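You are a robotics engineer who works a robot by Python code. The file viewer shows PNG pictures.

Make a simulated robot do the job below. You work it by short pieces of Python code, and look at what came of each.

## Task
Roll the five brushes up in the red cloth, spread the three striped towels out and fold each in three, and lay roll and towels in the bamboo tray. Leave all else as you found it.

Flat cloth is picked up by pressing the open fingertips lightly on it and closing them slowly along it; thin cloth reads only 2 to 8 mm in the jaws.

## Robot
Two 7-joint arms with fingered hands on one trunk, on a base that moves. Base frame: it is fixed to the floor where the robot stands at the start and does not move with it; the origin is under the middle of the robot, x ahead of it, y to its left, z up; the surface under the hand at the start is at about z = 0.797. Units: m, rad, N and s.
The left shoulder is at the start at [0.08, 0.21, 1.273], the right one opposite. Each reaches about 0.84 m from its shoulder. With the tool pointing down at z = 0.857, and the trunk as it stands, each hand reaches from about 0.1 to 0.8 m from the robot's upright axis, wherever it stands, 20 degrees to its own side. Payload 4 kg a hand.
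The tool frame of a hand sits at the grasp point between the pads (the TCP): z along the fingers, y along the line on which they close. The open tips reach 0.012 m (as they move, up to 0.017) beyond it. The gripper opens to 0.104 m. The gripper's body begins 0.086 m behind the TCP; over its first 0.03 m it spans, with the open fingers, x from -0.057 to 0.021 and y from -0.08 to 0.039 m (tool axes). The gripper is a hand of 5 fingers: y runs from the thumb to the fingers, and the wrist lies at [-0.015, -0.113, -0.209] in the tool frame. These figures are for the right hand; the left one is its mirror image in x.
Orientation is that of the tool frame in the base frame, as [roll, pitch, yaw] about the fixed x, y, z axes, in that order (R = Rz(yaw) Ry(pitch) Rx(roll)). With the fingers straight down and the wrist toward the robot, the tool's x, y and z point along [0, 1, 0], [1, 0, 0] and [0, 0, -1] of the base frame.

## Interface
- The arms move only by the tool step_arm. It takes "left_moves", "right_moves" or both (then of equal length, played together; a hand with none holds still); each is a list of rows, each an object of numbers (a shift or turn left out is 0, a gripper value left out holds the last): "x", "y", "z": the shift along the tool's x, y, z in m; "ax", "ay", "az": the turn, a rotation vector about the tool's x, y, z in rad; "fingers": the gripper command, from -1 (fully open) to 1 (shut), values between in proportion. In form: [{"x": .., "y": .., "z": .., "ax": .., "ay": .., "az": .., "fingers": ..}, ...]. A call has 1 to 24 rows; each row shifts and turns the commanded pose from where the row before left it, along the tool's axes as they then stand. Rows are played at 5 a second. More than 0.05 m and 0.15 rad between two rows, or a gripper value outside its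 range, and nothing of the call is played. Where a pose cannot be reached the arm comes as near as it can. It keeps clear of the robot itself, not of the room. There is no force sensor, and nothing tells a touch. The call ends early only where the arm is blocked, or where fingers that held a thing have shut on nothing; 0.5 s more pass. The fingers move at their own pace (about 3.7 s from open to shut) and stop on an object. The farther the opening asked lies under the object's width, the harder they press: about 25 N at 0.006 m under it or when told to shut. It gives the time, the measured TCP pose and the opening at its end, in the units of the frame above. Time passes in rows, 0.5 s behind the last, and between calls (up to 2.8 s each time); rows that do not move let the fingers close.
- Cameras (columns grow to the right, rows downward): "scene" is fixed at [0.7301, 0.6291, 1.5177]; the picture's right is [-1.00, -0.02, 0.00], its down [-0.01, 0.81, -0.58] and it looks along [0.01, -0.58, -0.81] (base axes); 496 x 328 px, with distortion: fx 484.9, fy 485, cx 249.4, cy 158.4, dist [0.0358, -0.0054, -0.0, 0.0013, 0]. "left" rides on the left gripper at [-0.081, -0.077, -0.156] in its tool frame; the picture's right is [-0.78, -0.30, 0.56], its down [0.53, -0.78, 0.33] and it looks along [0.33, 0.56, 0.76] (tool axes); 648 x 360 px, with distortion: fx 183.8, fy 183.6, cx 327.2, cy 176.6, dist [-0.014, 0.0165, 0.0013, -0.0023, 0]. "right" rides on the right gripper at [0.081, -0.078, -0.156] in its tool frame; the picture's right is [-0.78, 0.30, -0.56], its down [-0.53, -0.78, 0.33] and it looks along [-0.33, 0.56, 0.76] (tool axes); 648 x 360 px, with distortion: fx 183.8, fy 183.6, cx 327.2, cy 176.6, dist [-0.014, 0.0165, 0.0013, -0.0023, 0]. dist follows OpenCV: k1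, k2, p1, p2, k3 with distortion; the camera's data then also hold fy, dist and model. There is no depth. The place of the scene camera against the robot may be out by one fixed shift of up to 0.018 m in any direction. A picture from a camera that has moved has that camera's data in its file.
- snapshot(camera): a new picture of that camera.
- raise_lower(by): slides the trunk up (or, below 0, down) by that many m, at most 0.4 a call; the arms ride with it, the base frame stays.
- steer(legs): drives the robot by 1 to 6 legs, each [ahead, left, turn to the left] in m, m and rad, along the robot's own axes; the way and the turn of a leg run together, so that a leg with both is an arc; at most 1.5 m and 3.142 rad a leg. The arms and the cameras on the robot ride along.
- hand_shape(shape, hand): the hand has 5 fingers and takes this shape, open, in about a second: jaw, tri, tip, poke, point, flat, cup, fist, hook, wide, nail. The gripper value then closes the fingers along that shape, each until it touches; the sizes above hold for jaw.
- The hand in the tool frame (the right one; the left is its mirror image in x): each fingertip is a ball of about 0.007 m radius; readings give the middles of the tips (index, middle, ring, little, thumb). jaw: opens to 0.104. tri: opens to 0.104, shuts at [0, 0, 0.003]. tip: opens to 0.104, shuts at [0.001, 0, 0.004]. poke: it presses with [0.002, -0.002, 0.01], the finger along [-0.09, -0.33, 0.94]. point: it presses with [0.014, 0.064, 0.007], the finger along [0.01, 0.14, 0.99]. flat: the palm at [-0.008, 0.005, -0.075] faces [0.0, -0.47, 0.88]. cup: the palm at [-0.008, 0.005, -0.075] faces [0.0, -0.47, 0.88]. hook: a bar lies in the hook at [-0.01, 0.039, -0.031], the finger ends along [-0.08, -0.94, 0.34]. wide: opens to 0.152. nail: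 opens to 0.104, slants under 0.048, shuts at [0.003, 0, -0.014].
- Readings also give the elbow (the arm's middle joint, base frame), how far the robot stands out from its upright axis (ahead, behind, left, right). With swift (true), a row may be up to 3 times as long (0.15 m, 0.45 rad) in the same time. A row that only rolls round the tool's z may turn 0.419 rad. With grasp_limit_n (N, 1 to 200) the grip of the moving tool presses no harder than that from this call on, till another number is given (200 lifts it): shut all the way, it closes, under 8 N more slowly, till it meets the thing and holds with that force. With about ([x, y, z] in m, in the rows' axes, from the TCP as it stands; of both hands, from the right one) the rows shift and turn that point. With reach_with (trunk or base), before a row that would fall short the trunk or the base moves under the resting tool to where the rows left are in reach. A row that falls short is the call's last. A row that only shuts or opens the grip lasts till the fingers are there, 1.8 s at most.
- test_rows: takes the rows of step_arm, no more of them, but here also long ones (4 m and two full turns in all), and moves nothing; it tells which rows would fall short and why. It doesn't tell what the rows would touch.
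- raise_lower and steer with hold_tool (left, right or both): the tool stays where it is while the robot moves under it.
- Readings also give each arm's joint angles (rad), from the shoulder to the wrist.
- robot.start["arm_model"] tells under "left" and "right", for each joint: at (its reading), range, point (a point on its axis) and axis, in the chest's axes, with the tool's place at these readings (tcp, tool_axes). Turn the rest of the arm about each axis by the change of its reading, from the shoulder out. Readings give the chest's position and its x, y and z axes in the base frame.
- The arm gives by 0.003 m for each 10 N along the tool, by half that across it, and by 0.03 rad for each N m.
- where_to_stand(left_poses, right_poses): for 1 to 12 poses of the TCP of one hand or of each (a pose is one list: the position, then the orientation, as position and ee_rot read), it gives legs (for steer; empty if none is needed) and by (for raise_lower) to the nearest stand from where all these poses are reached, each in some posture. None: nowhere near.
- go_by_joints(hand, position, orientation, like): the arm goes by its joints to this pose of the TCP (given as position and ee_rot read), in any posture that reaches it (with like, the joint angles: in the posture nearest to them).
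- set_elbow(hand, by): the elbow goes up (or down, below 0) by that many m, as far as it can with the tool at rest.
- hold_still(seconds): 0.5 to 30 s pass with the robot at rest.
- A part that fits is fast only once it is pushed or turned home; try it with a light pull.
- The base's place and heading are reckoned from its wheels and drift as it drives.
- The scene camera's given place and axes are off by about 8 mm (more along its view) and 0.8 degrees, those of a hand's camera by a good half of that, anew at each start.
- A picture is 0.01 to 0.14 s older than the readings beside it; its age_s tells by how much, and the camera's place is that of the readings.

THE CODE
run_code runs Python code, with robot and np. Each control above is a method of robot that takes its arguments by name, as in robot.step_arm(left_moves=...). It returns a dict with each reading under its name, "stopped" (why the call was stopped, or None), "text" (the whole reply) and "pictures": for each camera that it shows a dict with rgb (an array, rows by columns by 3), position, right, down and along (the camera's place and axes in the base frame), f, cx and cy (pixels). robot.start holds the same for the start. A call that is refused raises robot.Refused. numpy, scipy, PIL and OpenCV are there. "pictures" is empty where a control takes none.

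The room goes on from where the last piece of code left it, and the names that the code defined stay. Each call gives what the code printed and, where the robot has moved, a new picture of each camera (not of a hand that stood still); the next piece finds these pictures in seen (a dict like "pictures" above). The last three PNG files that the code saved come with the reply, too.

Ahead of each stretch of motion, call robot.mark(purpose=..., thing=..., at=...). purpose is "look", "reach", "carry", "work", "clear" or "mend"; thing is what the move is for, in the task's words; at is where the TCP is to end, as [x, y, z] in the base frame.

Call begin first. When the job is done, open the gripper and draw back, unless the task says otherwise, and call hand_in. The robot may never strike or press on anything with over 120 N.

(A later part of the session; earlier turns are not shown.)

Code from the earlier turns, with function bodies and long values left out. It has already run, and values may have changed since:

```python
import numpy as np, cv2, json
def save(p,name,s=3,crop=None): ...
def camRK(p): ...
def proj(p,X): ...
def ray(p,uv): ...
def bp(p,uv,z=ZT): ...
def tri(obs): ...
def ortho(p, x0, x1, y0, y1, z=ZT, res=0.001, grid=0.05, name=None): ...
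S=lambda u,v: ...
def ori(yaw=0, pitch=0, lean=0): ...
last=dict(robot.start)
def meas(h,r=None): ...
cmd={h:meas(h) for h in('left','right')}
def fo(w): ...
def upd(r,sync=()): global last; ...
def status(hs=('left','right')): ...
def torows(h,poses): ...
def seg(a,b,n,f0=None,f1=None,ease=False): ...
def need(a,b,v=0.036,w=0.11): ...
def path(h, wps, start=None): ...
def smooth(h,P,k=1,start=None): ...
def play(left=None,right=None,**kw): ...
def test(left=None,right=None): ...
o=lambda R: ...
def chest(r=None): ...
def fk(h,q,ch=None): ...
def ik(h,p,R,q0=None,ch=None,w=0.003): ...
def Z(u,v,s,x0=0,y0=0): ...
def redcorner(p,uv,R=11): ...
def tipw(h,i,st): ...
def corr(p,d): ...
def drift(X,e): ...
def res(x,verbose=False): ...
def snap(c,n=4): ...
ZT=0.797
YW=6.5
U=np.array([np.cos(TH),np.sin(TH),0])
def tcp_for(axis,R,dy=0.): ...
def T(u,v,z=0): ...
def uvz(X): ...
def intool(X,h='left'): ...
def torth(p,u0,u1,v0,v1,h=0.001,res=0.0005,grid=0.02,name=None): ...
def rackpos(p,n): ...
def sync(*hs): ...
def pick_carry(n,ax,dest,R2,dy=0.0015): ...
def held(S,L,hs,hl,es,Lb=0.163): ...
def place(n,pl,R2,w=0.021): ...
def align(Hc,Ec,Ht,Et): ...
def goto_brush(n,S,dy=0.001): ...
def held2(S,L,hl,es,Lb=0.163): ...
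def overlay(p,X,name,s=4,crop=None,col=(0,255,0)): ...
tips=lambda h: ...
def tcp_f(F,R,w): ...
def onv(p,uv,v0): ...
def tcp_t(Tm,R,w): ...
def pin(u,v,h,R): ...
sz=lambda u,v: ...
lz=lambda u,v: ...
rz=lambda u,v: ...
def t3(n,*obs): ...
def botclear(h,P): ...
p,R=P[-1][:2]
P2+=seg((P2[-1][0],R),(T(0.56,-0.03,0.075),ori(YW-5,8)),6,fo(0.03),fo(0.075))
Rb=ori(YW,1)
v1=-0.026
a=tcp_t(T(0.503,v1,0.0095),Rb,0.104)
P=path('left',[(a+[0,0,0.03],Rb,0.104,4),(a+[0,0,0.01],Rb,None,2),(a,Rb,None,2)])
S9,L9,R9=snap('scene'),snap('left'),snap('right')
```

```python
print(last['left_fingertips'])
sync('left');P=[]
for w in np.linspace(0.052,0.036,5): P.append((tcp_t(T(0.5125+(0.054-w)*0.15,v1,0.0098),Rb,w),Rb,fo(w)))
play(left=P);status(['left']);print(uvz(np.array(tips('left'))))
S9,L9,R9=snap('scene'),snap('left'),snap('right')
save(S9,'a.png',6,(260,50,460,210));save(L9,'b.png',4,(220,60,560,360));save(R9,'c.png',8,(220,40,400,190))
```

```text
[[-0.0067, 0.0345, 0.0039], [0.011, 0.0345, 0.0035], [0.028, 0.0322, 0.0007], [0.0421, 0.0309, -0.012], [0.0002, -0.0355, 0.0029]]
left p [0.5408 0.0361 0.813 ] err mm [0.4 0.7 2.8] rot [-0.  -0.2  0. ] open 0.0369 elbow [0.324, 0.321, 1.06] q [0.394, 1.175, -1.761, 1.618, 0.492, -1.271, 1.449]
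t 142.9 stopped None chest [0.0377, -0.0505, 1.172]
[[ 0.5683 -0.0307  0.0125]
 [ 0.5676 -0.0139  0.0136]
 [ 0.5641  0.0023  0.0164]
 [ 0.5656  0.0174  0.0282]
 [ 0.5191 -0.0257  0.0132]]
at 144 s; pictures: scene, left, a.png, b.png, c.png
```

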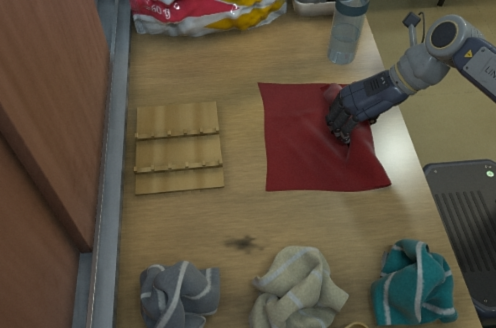

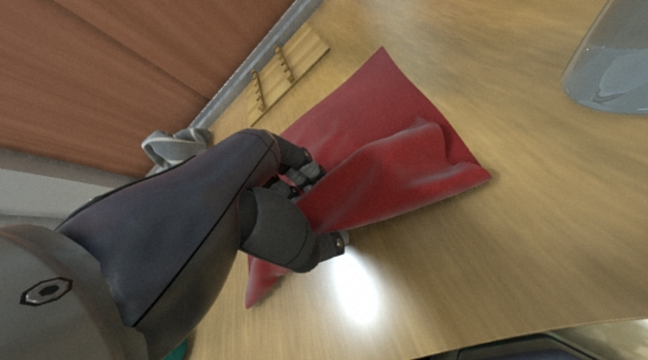

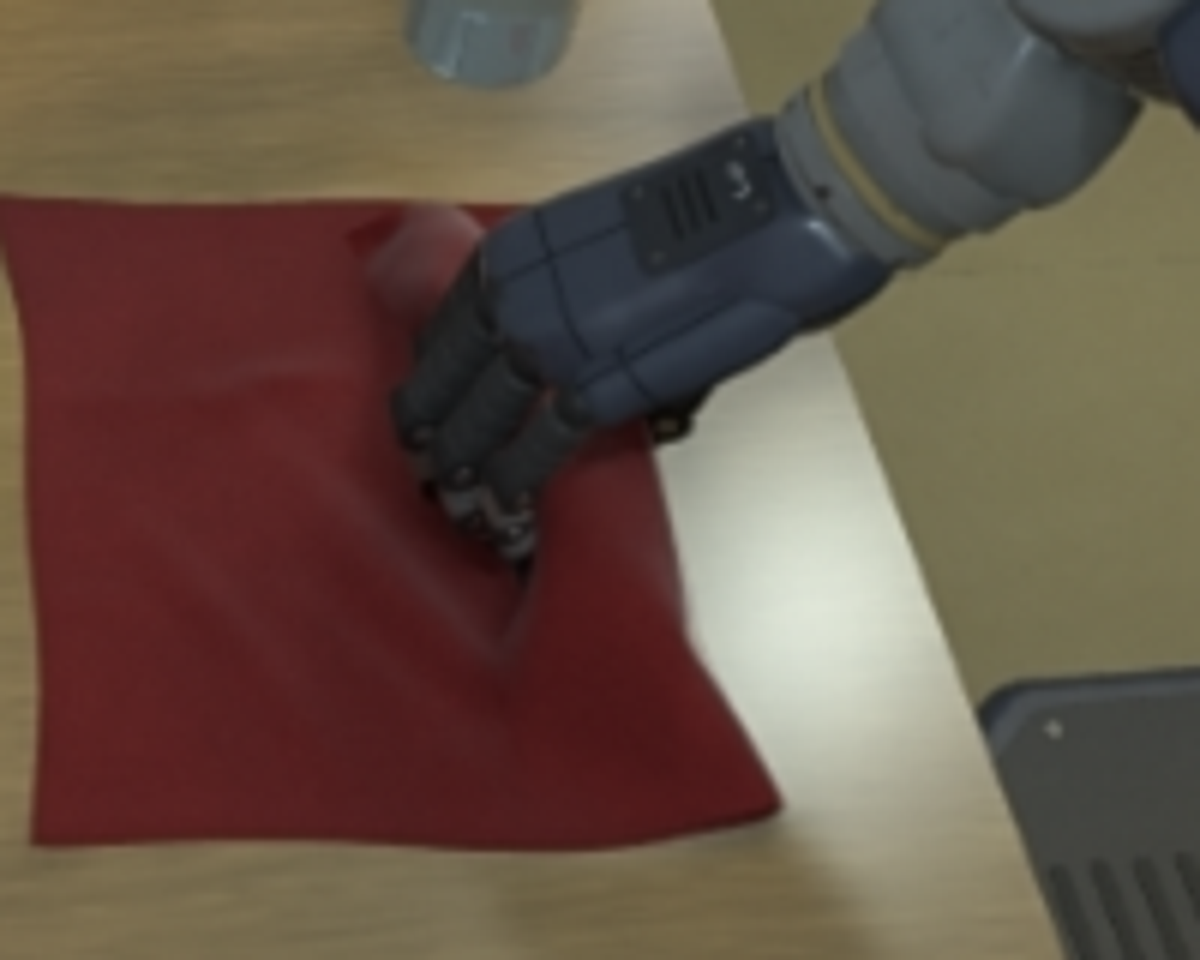

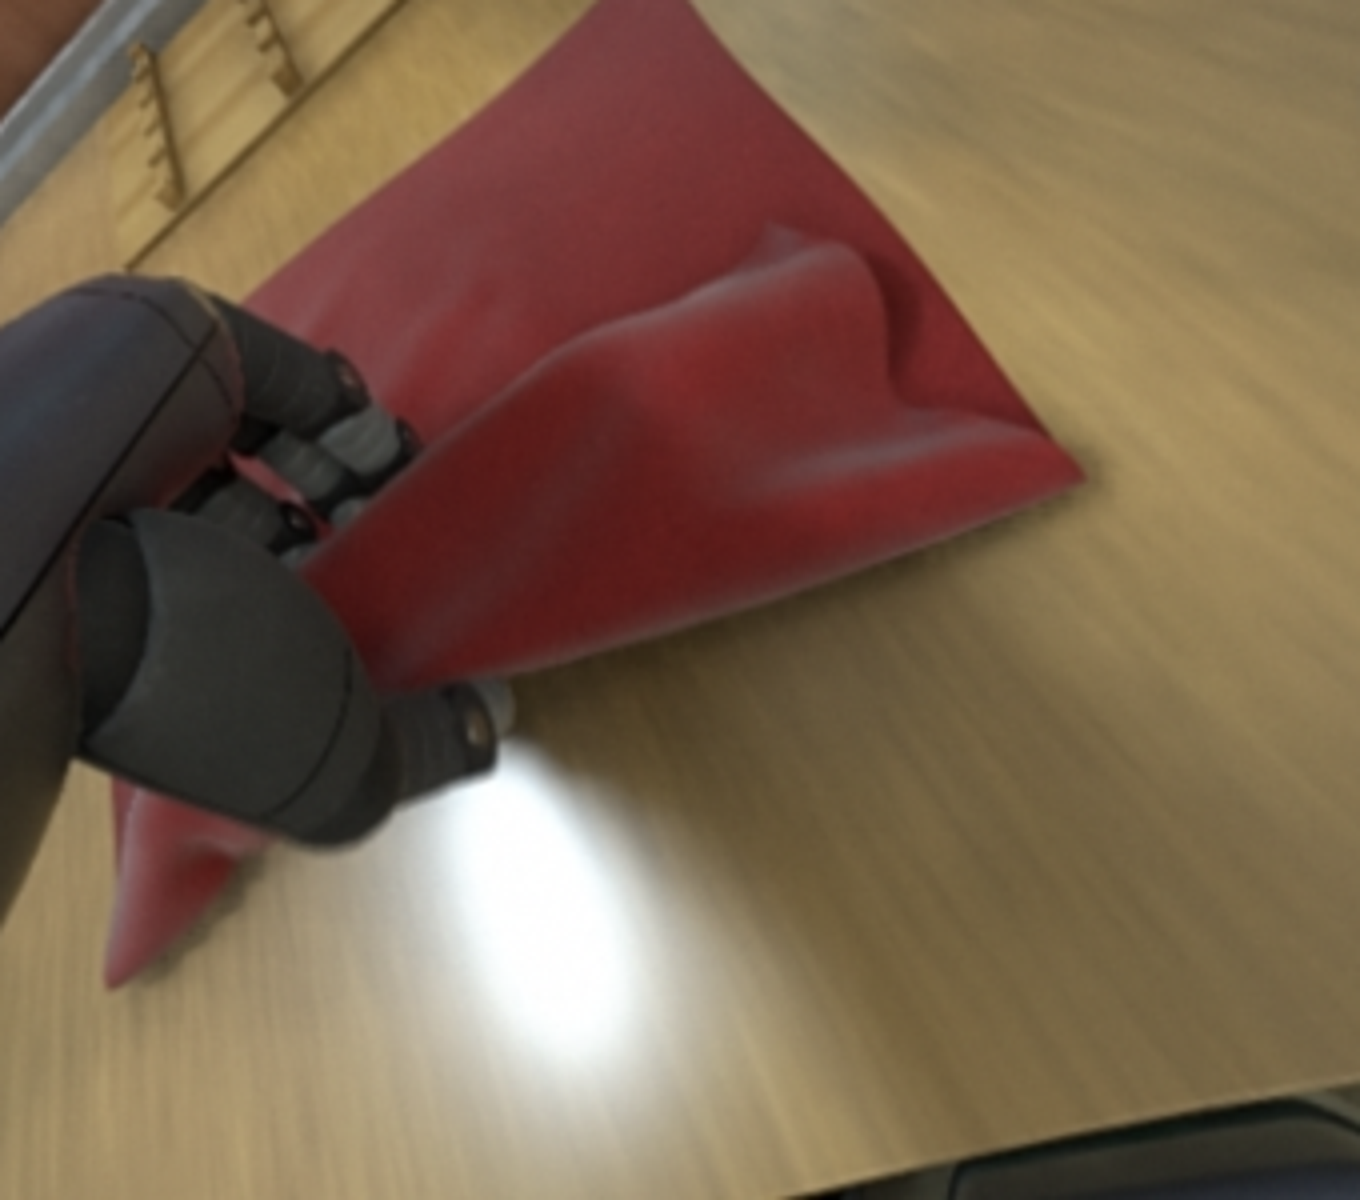

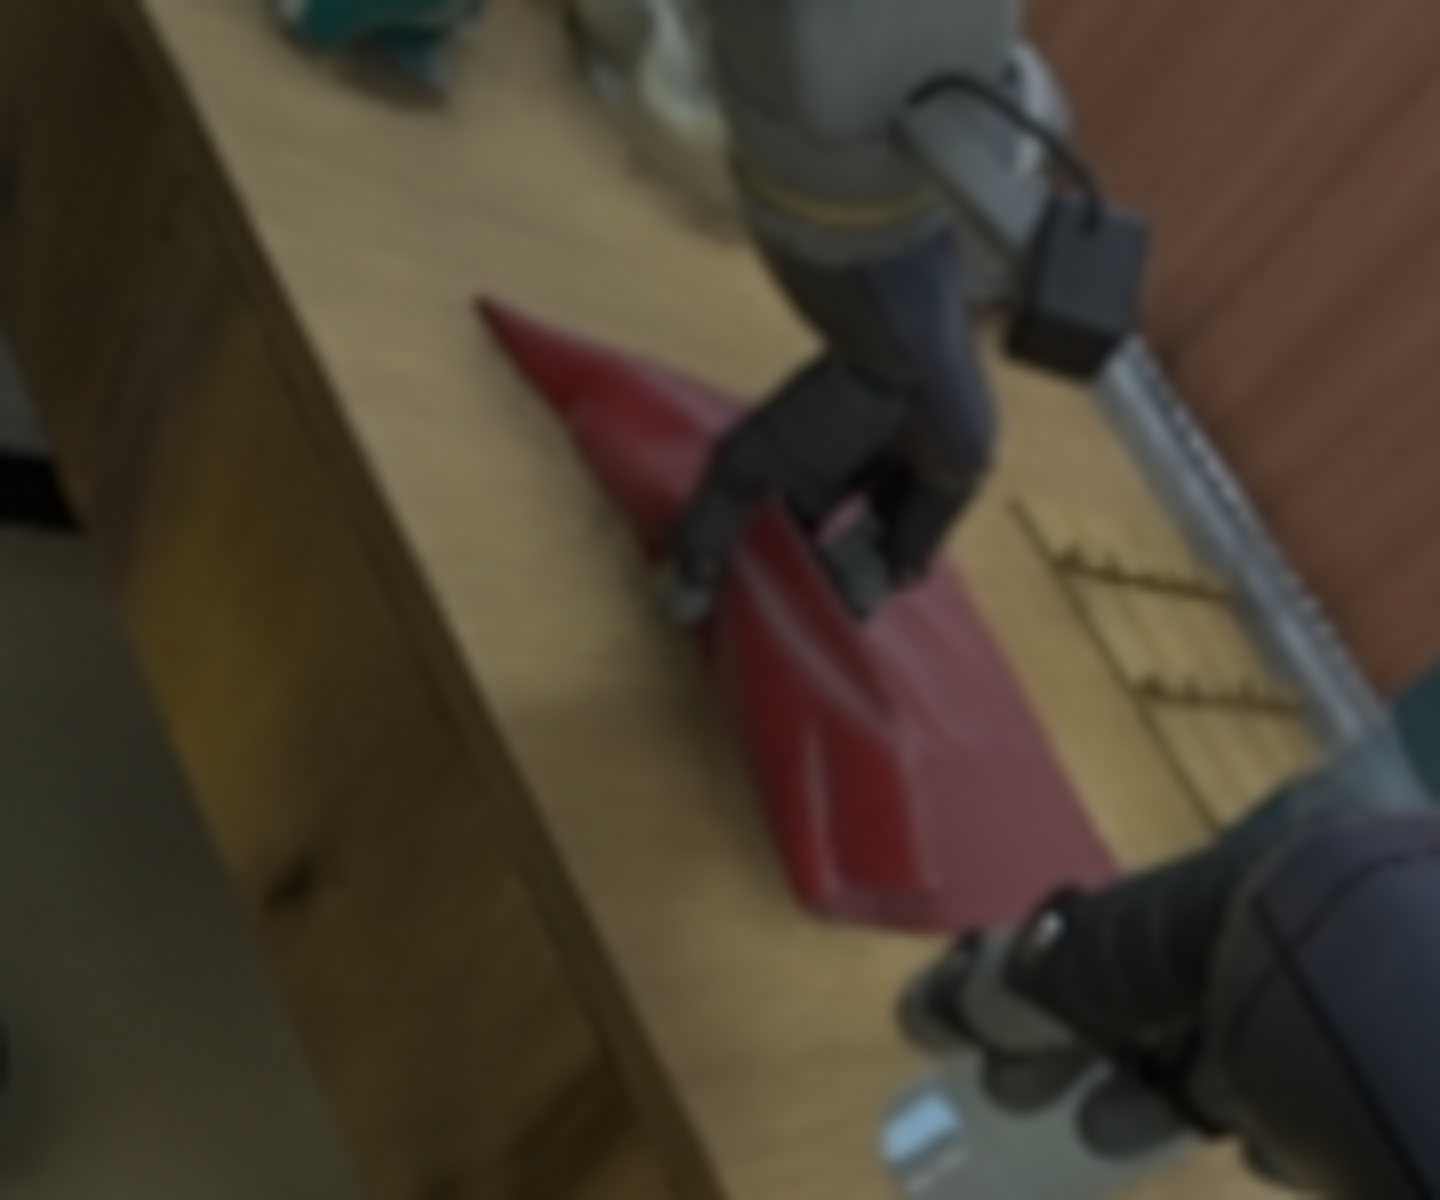

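```python
sync('left');p,R=cmd['left'];ftool=np.array(last['left_fingertips'])[:2].mean(0);ftool[0]=0
print(uvz(p+R@ftool))
robot.mark(purpose="work",thing="brushes in the red cloth",at=T(0.535,v1,0.031).tolist())
P=[]
for t in np.linspace(0,1,11)[1:]:
    R=ori(YW,1-56*t);P.append((T(0.568-0.022*t,v1,0.013)-R@ftool,R,fo(0.031)))
test(left=P)
play(left=P);status(['left']);print(uvz(np.array(tips('left'))))
S9,L9,R9=snap('scene'),snap('left'),snap('right')
save(S9,'a.png',6,(260,50,460,210));save(L9,'b.png',4,(220,60,560,360));save(R9,'c.png',8,(220,40,400,190))
```

```text
[ 0.5679 -0.0254  0.0131]
every row is in reach
left fingertips at the last pose, as now bent (base frame): [[0.544, 0.029, 0.807], [0.541, 0.046, 0.809], [0.54, 0.063, 0.814], [0.549, 0.079, 0.82], [0.515, 0.031, 0.85]]
left p [0.5328 0.034  0.8303] err mm [-0.3 -0.6 -3.3] rot [-0.   0.2 -0.2] open 0.0273 elbow [0.376, 0.209, 1.085] q [-0.042, 1.29, -1.395, 0.534, 1.44, -1.684, 0.567]
t 147.6 stopped None chest [0.039, -0.0507, 1.171]
[[ 0.5429 -0.0325  0.015 ]
 [ 0.5415 -0.0154  0.0151]
 [ 0.5421  0.0016  0.0206]
 [ 0.5529  0.0169  0.026 ]
 [ 0.5183 -0.0264  0.0491]]
at 149 s; pictures: scene, left, a.png, b.png, c.png
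```

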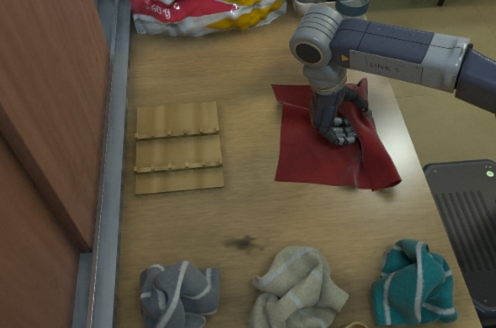

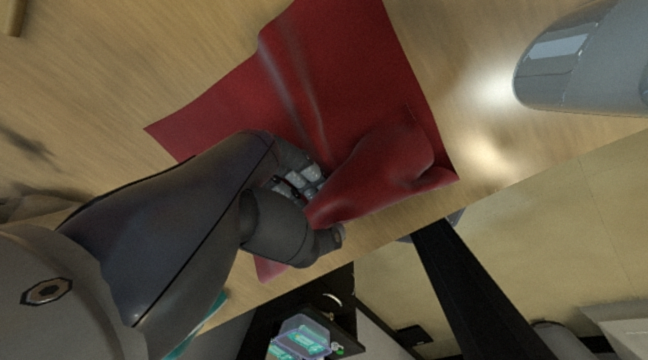

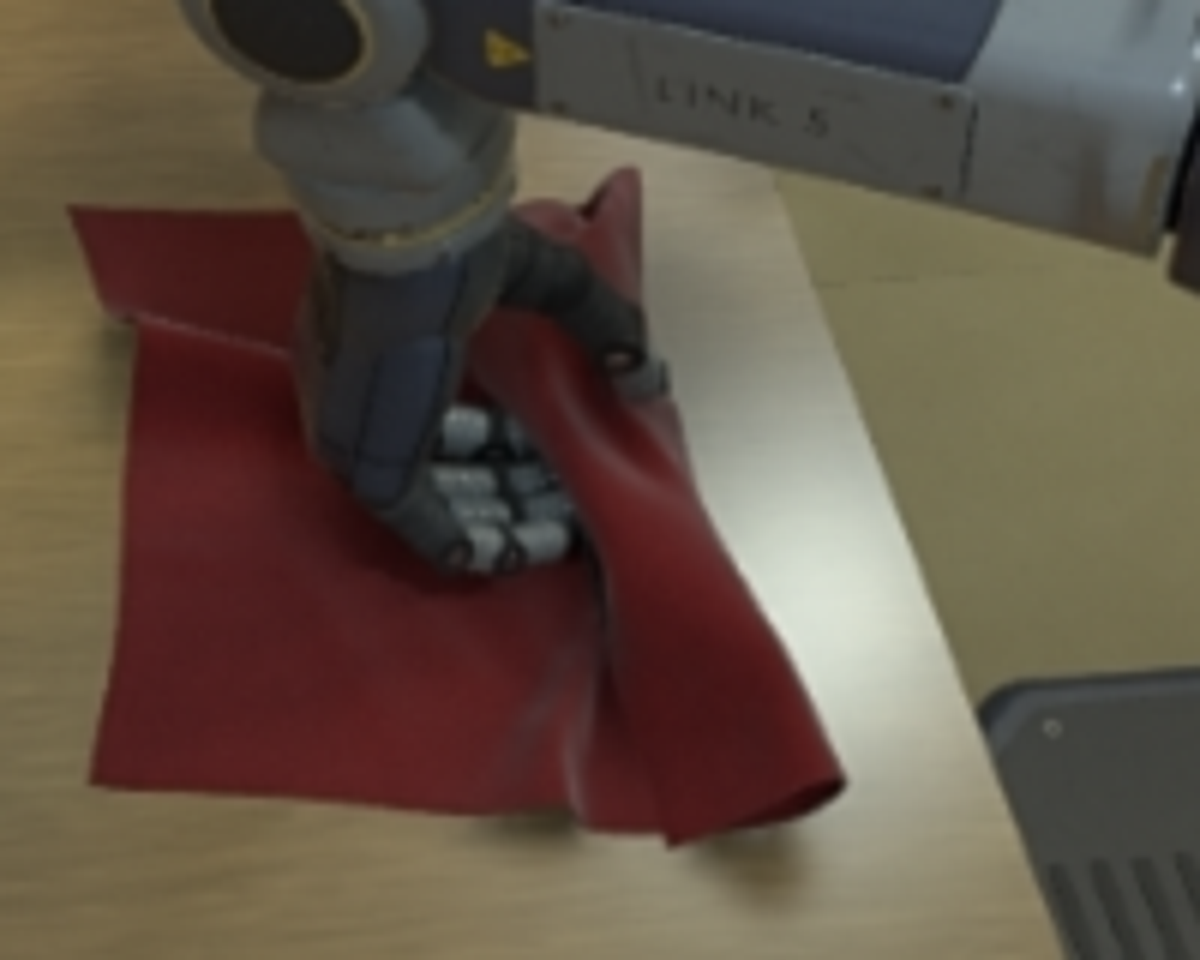

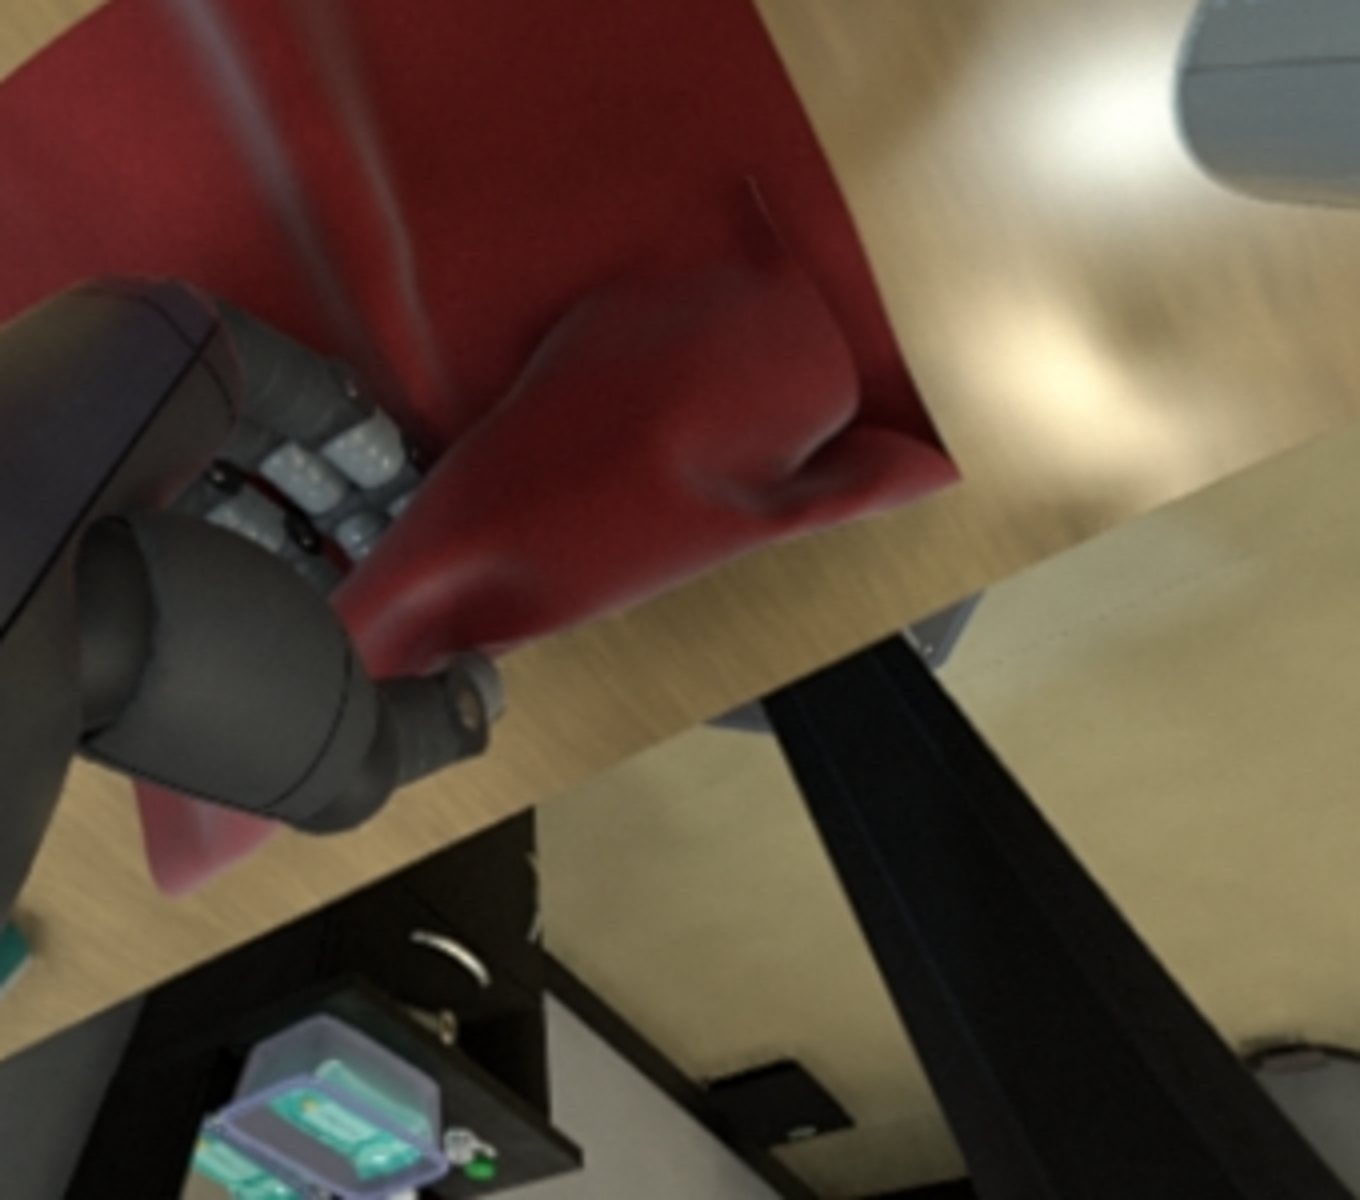

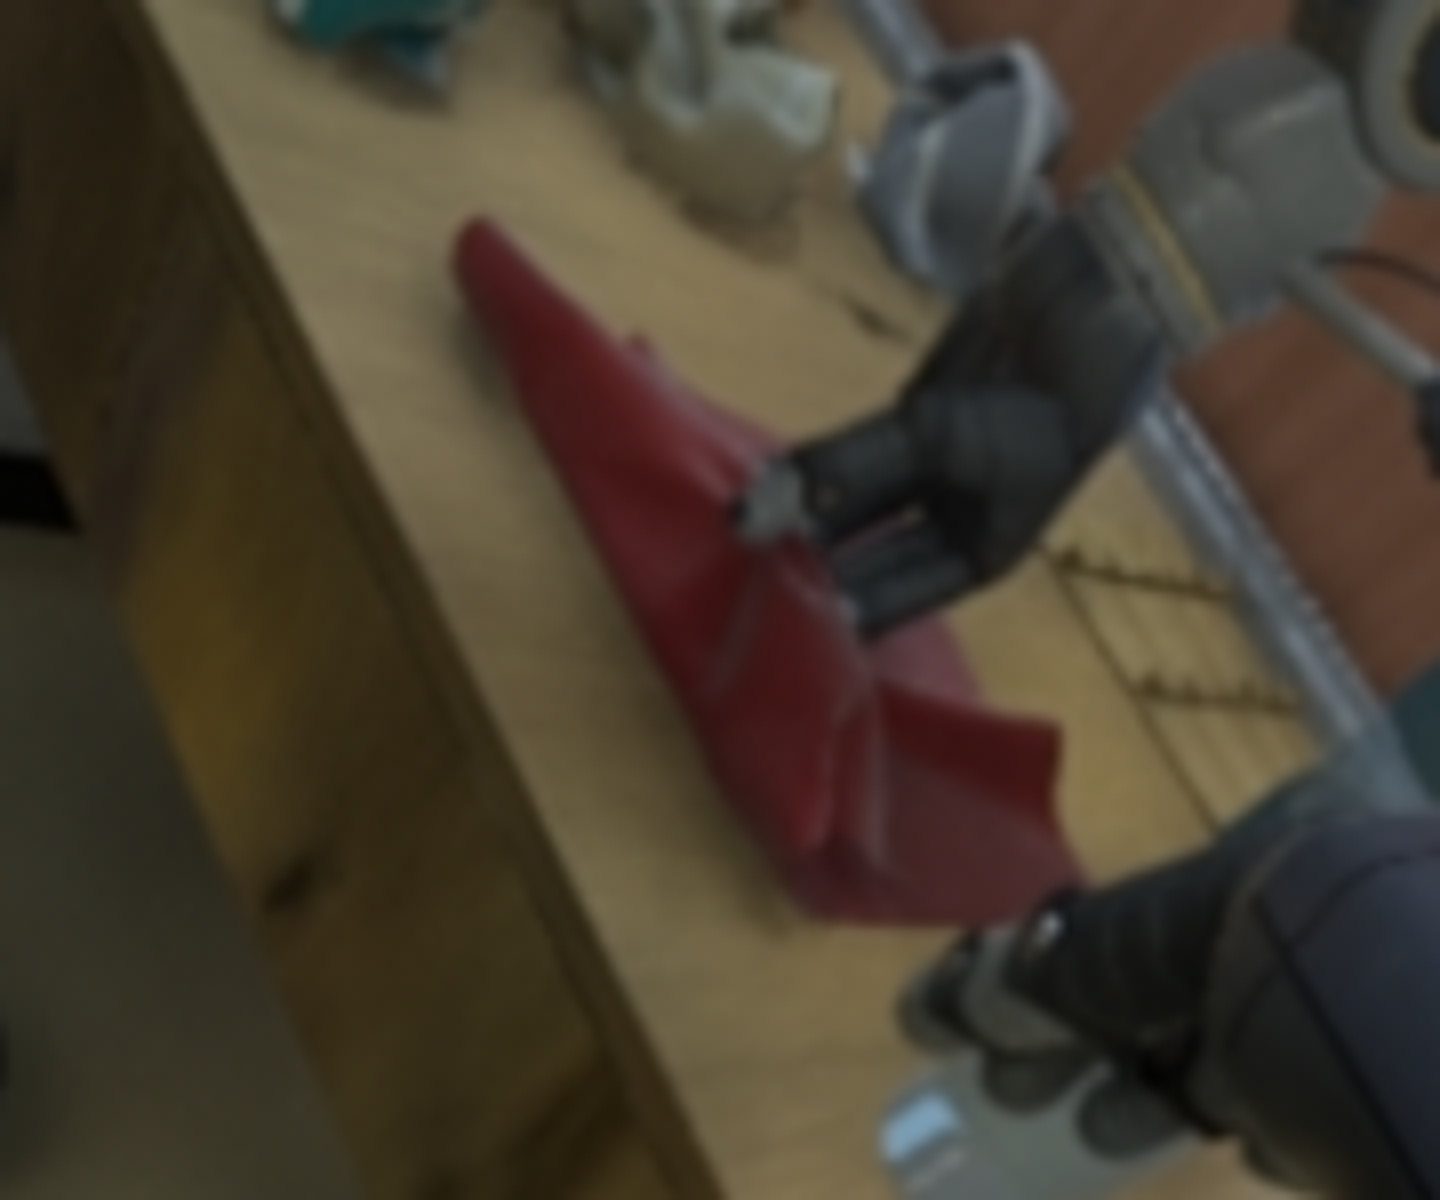

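```python
cmd['left']=(cmd['left'][0]-[0,0,0.0028],cmd['left'][1])
def jaw2(th,fi,v,yaw=0):
    d=np.array(fi)-np.array(th);w=np.linalg.norm(d)-0.0146;ph=np.degrees(np.arctan2(d[1],d[0]))+1.0*0
    R=ori(YW+yaw,ph);return (tcp_t(T(th[0],v,th[1]),R,w),R,fo(w))
robot.mark(purpose="work",thing="brushes in the red cloth",at=T(0.58,v1,0.025).tolist())
K=[((0.521,0.048),(0.547,0.0125)),((0.524,0.047),(0.554,0.012)),((0.527,0.045),(0.561,0.012)),((0.530,0.043),(0.568,0.012)),((0.533,0.041),(0.575,0.012)),((0.536,0.039),(0.583,0.012)),((0.539,0.037),(0.591,0.013)),((0.543,0.035),(0.600,0.014)),((0.547,0.034),(0.609,0.016)),((0.551,0.033),(0.618,0.018))]
P=[jaw2(a,b,v1) for a,b in K];print([round((1-p[2])*0.052,4) for p in P])
play(left=P);status(['left']);print(uvz(np.array(tips('left'))))
S9,L9,R9=snap('scene'),snap('left'),snap('right')
save(S9,'a.png',6,(260,50,460,210));save(L9,'b.png',4,(220,60,560,360));save(R9,'c.png',8,(220,40,400,190))
```

```text
[0.0294, 0.0315, 0.0328, 0.0344, 0.0364, 0.0396, 0.0427, 0.0461, 0.05, 0.0541]
left p [0.5836 0.0398 0.8244] err mm [-1.2 -0.7 -0.9] rot [ 0.4  0.4 -0. ] open 0.0531 elbow [0.35, 0.294, 1.088] q [0.269, 1.283, -1.618, 1.278, 0.925, -1.246, 1.112]
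t 151.5 stopped None chest [0.0387, -0.0504, 1.1719]
[[ 0.6163 -0.0316  0.0158]
 [ 0.6161 -0.0153  0.0157]
 [ 0.6171  0.0016  0.0202]
 [ 0.6221  0.0161  0.0317]
 [ 0.5497 -0.0262  0.0327]]
at 151 s; pictures: scene, left, a.png, b.png, c.png
```

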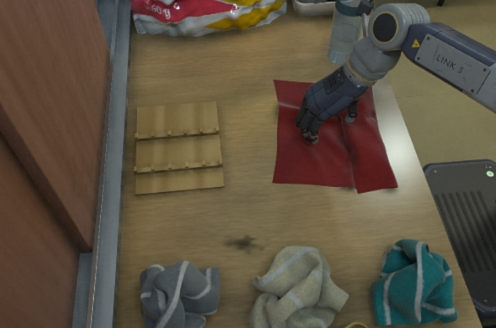

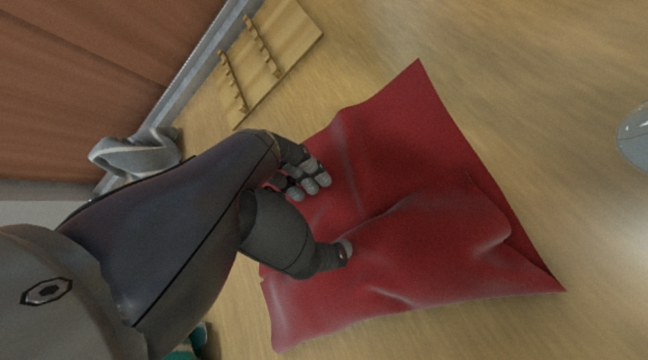

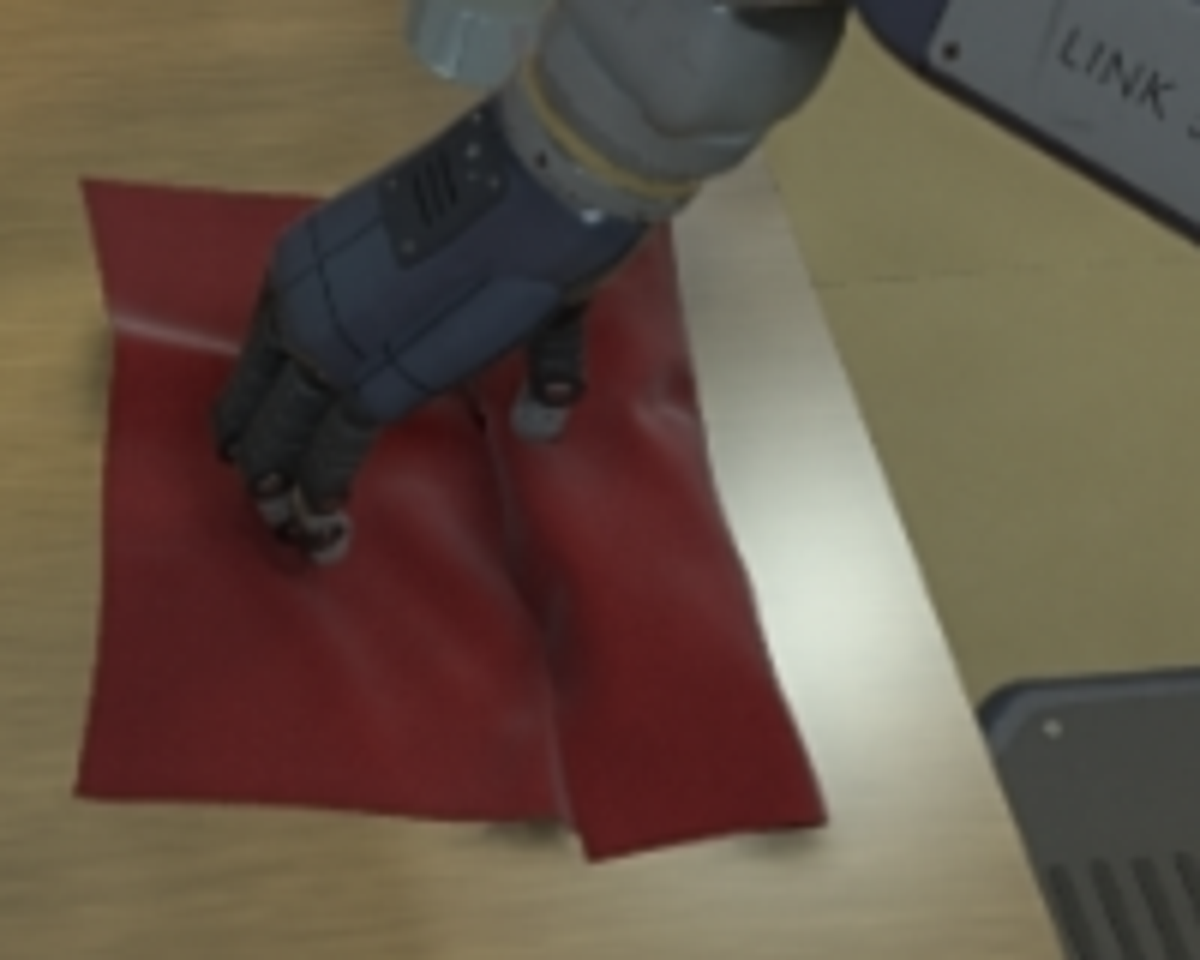

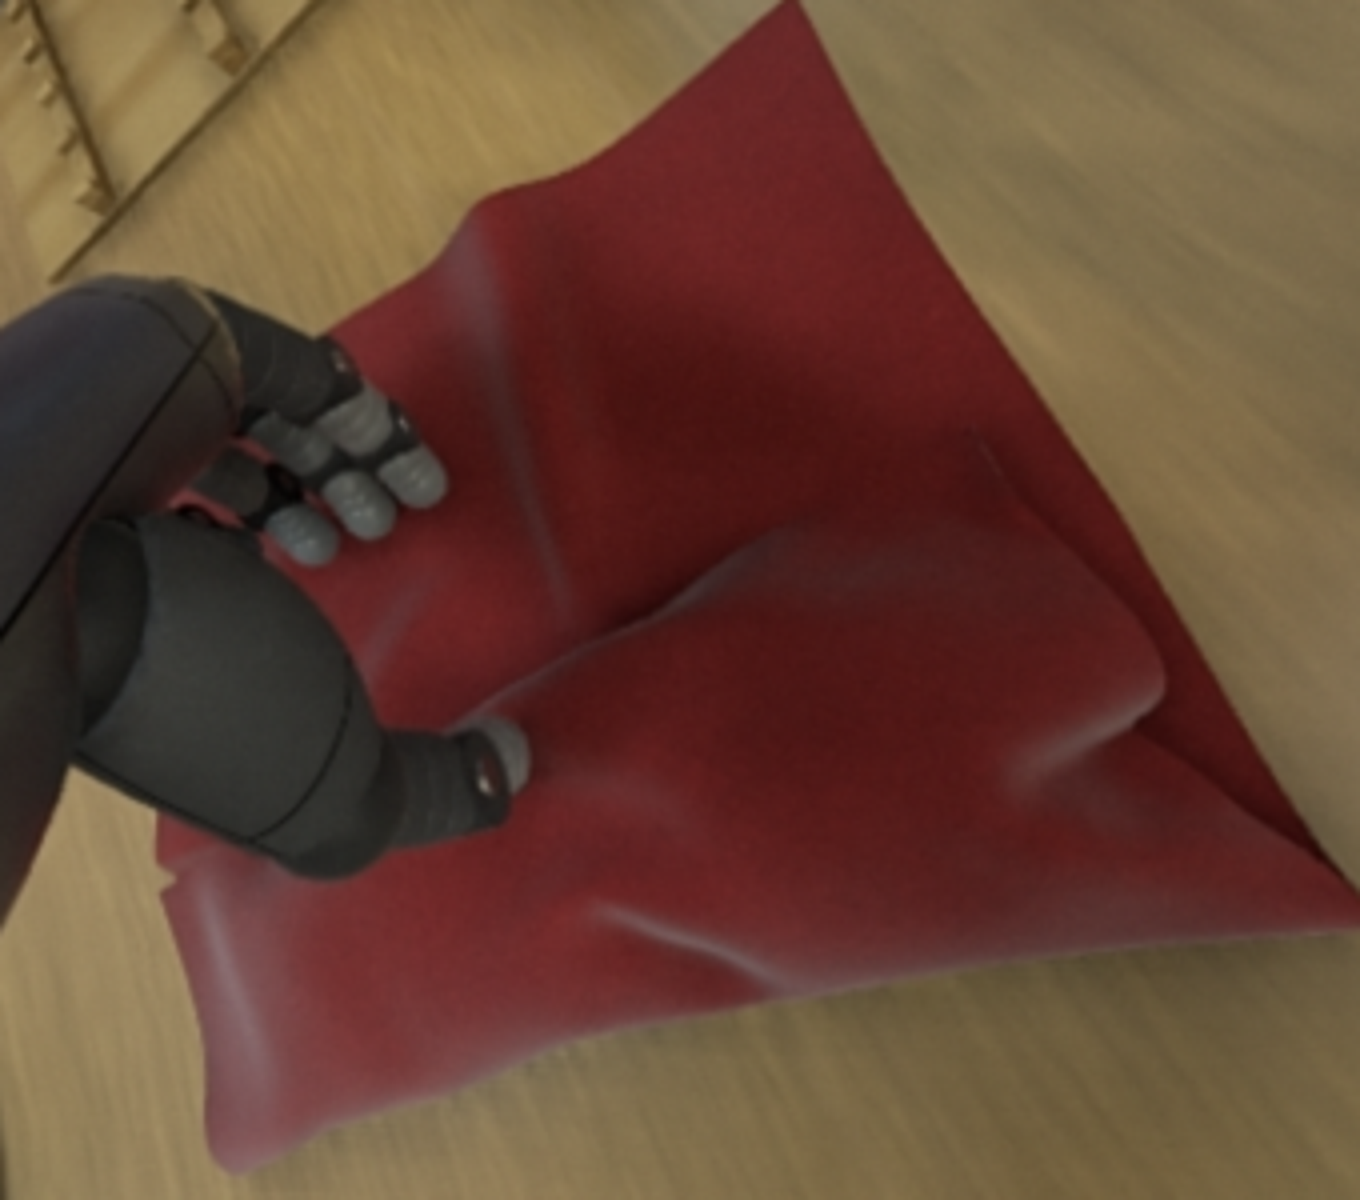

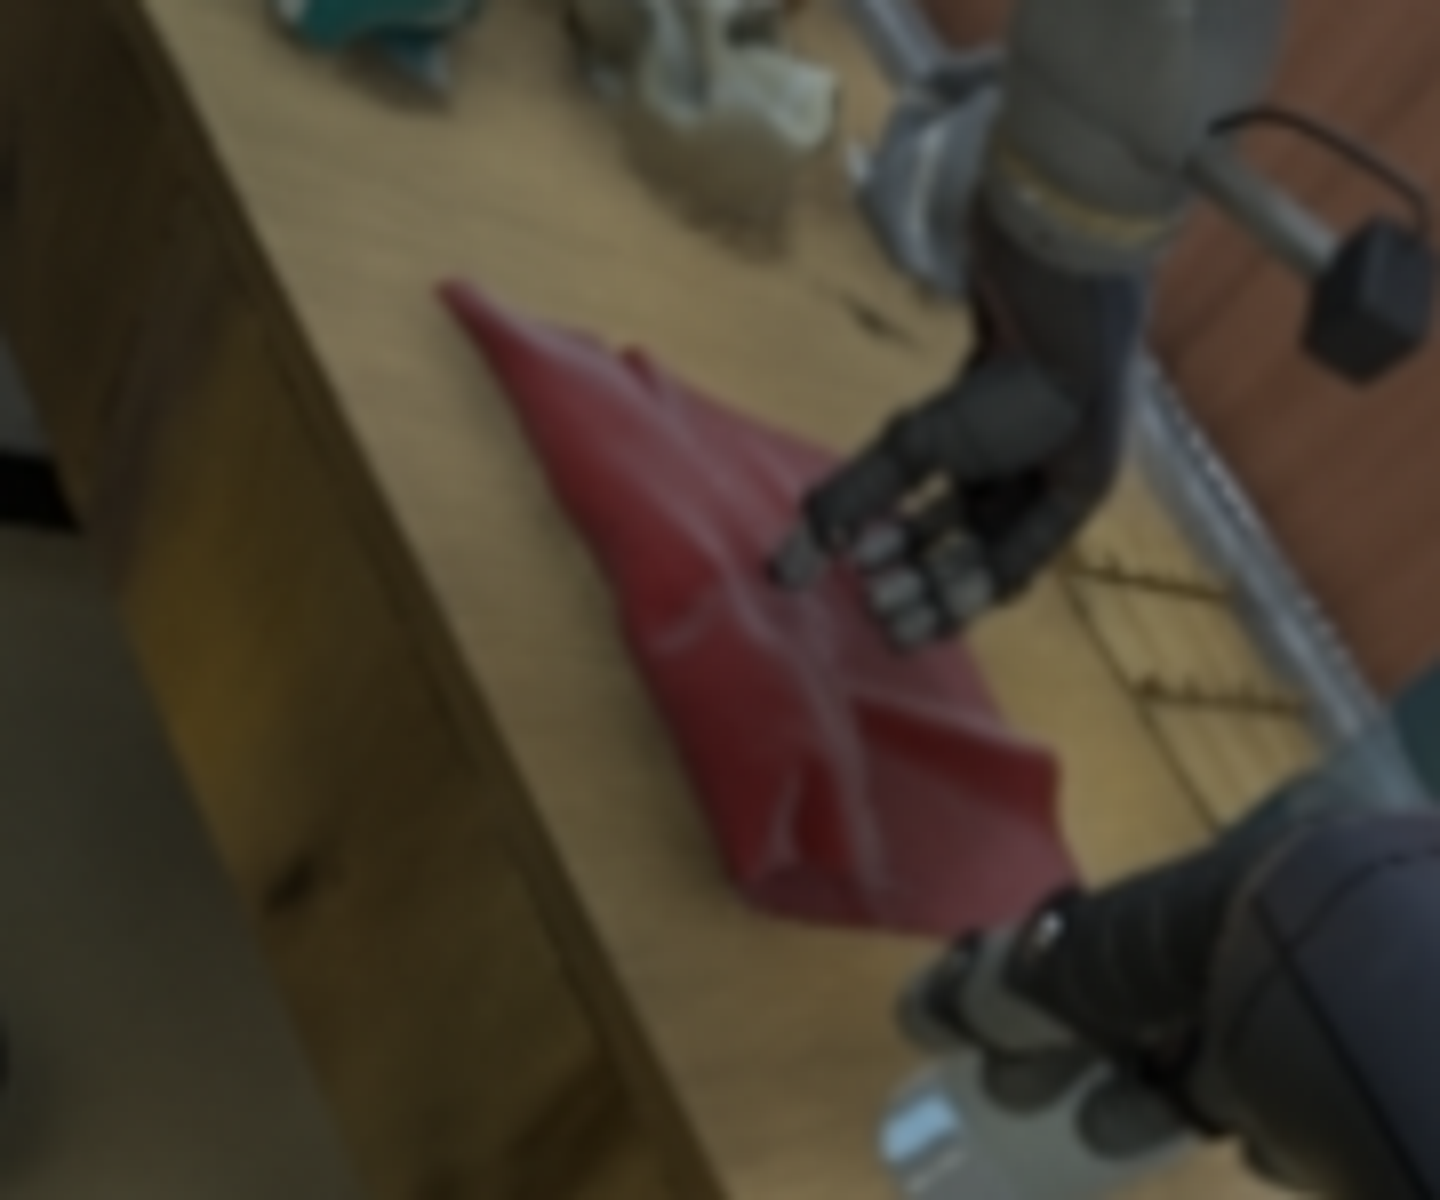

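```python
sync('left')
robot.mark(purpose="mend",thing="brushes in the red cloth",at=T(0.47,-0.02,0.07).tolist())
P=smooth('left',path('left',[(T(0.57,v1,0.07),ori(YW,-5),None,2),(T(0.47,-0.02,0.075),ori(YW,28),None,5)]))
play(left=P)
upd(robot.hand_shape(shape='flat',hand='left'));status(['left']);print(last['left_fingertips']);print(uvz(np.array(tips('left'))))
S9,L9,R9=snap('scene'),snap('left'),snap('right')
save(S9,'a.png',6,(260,30,496,210));save(L9,'b.png',4,(180,60,560,360));save(R9,'c.png',6,(160,0,420,190))
```

```text
left p [0.4686 0.0331 0.8719] err mm [-0.6 -0.2 -0.1] rot [-0.1 -0.3 -0.1] open 0.0 elbow [0.331, 0.314, 1.064] q [0.368, 1.173, -2.093, 2.035, -0.115, -1.707, 1.911]
t 154.4 stopped None chest [0.0383, -0.0504, 1.1708]
[[-0.0116, 0.0933, -0.0226], [0.0114, 0.0995, -0.0127], [0.0324, 0.0943, -0.0196], [0.0537, 0.0734, -0.033], [-0.0464, 0.0529, -0.0446]]
[[ 0.541  -0.0315  0.1388]
 [ 0.5511 -0.0085  0.1329]
 [ 0.5433  0.0125  0.1365]
 [ 0.5185  0.0338  0.1383]
 [ 0.495  -0.0662  0.1394]]
at 154 s; pictures: scene, left, a.png, b.png, c.png
```

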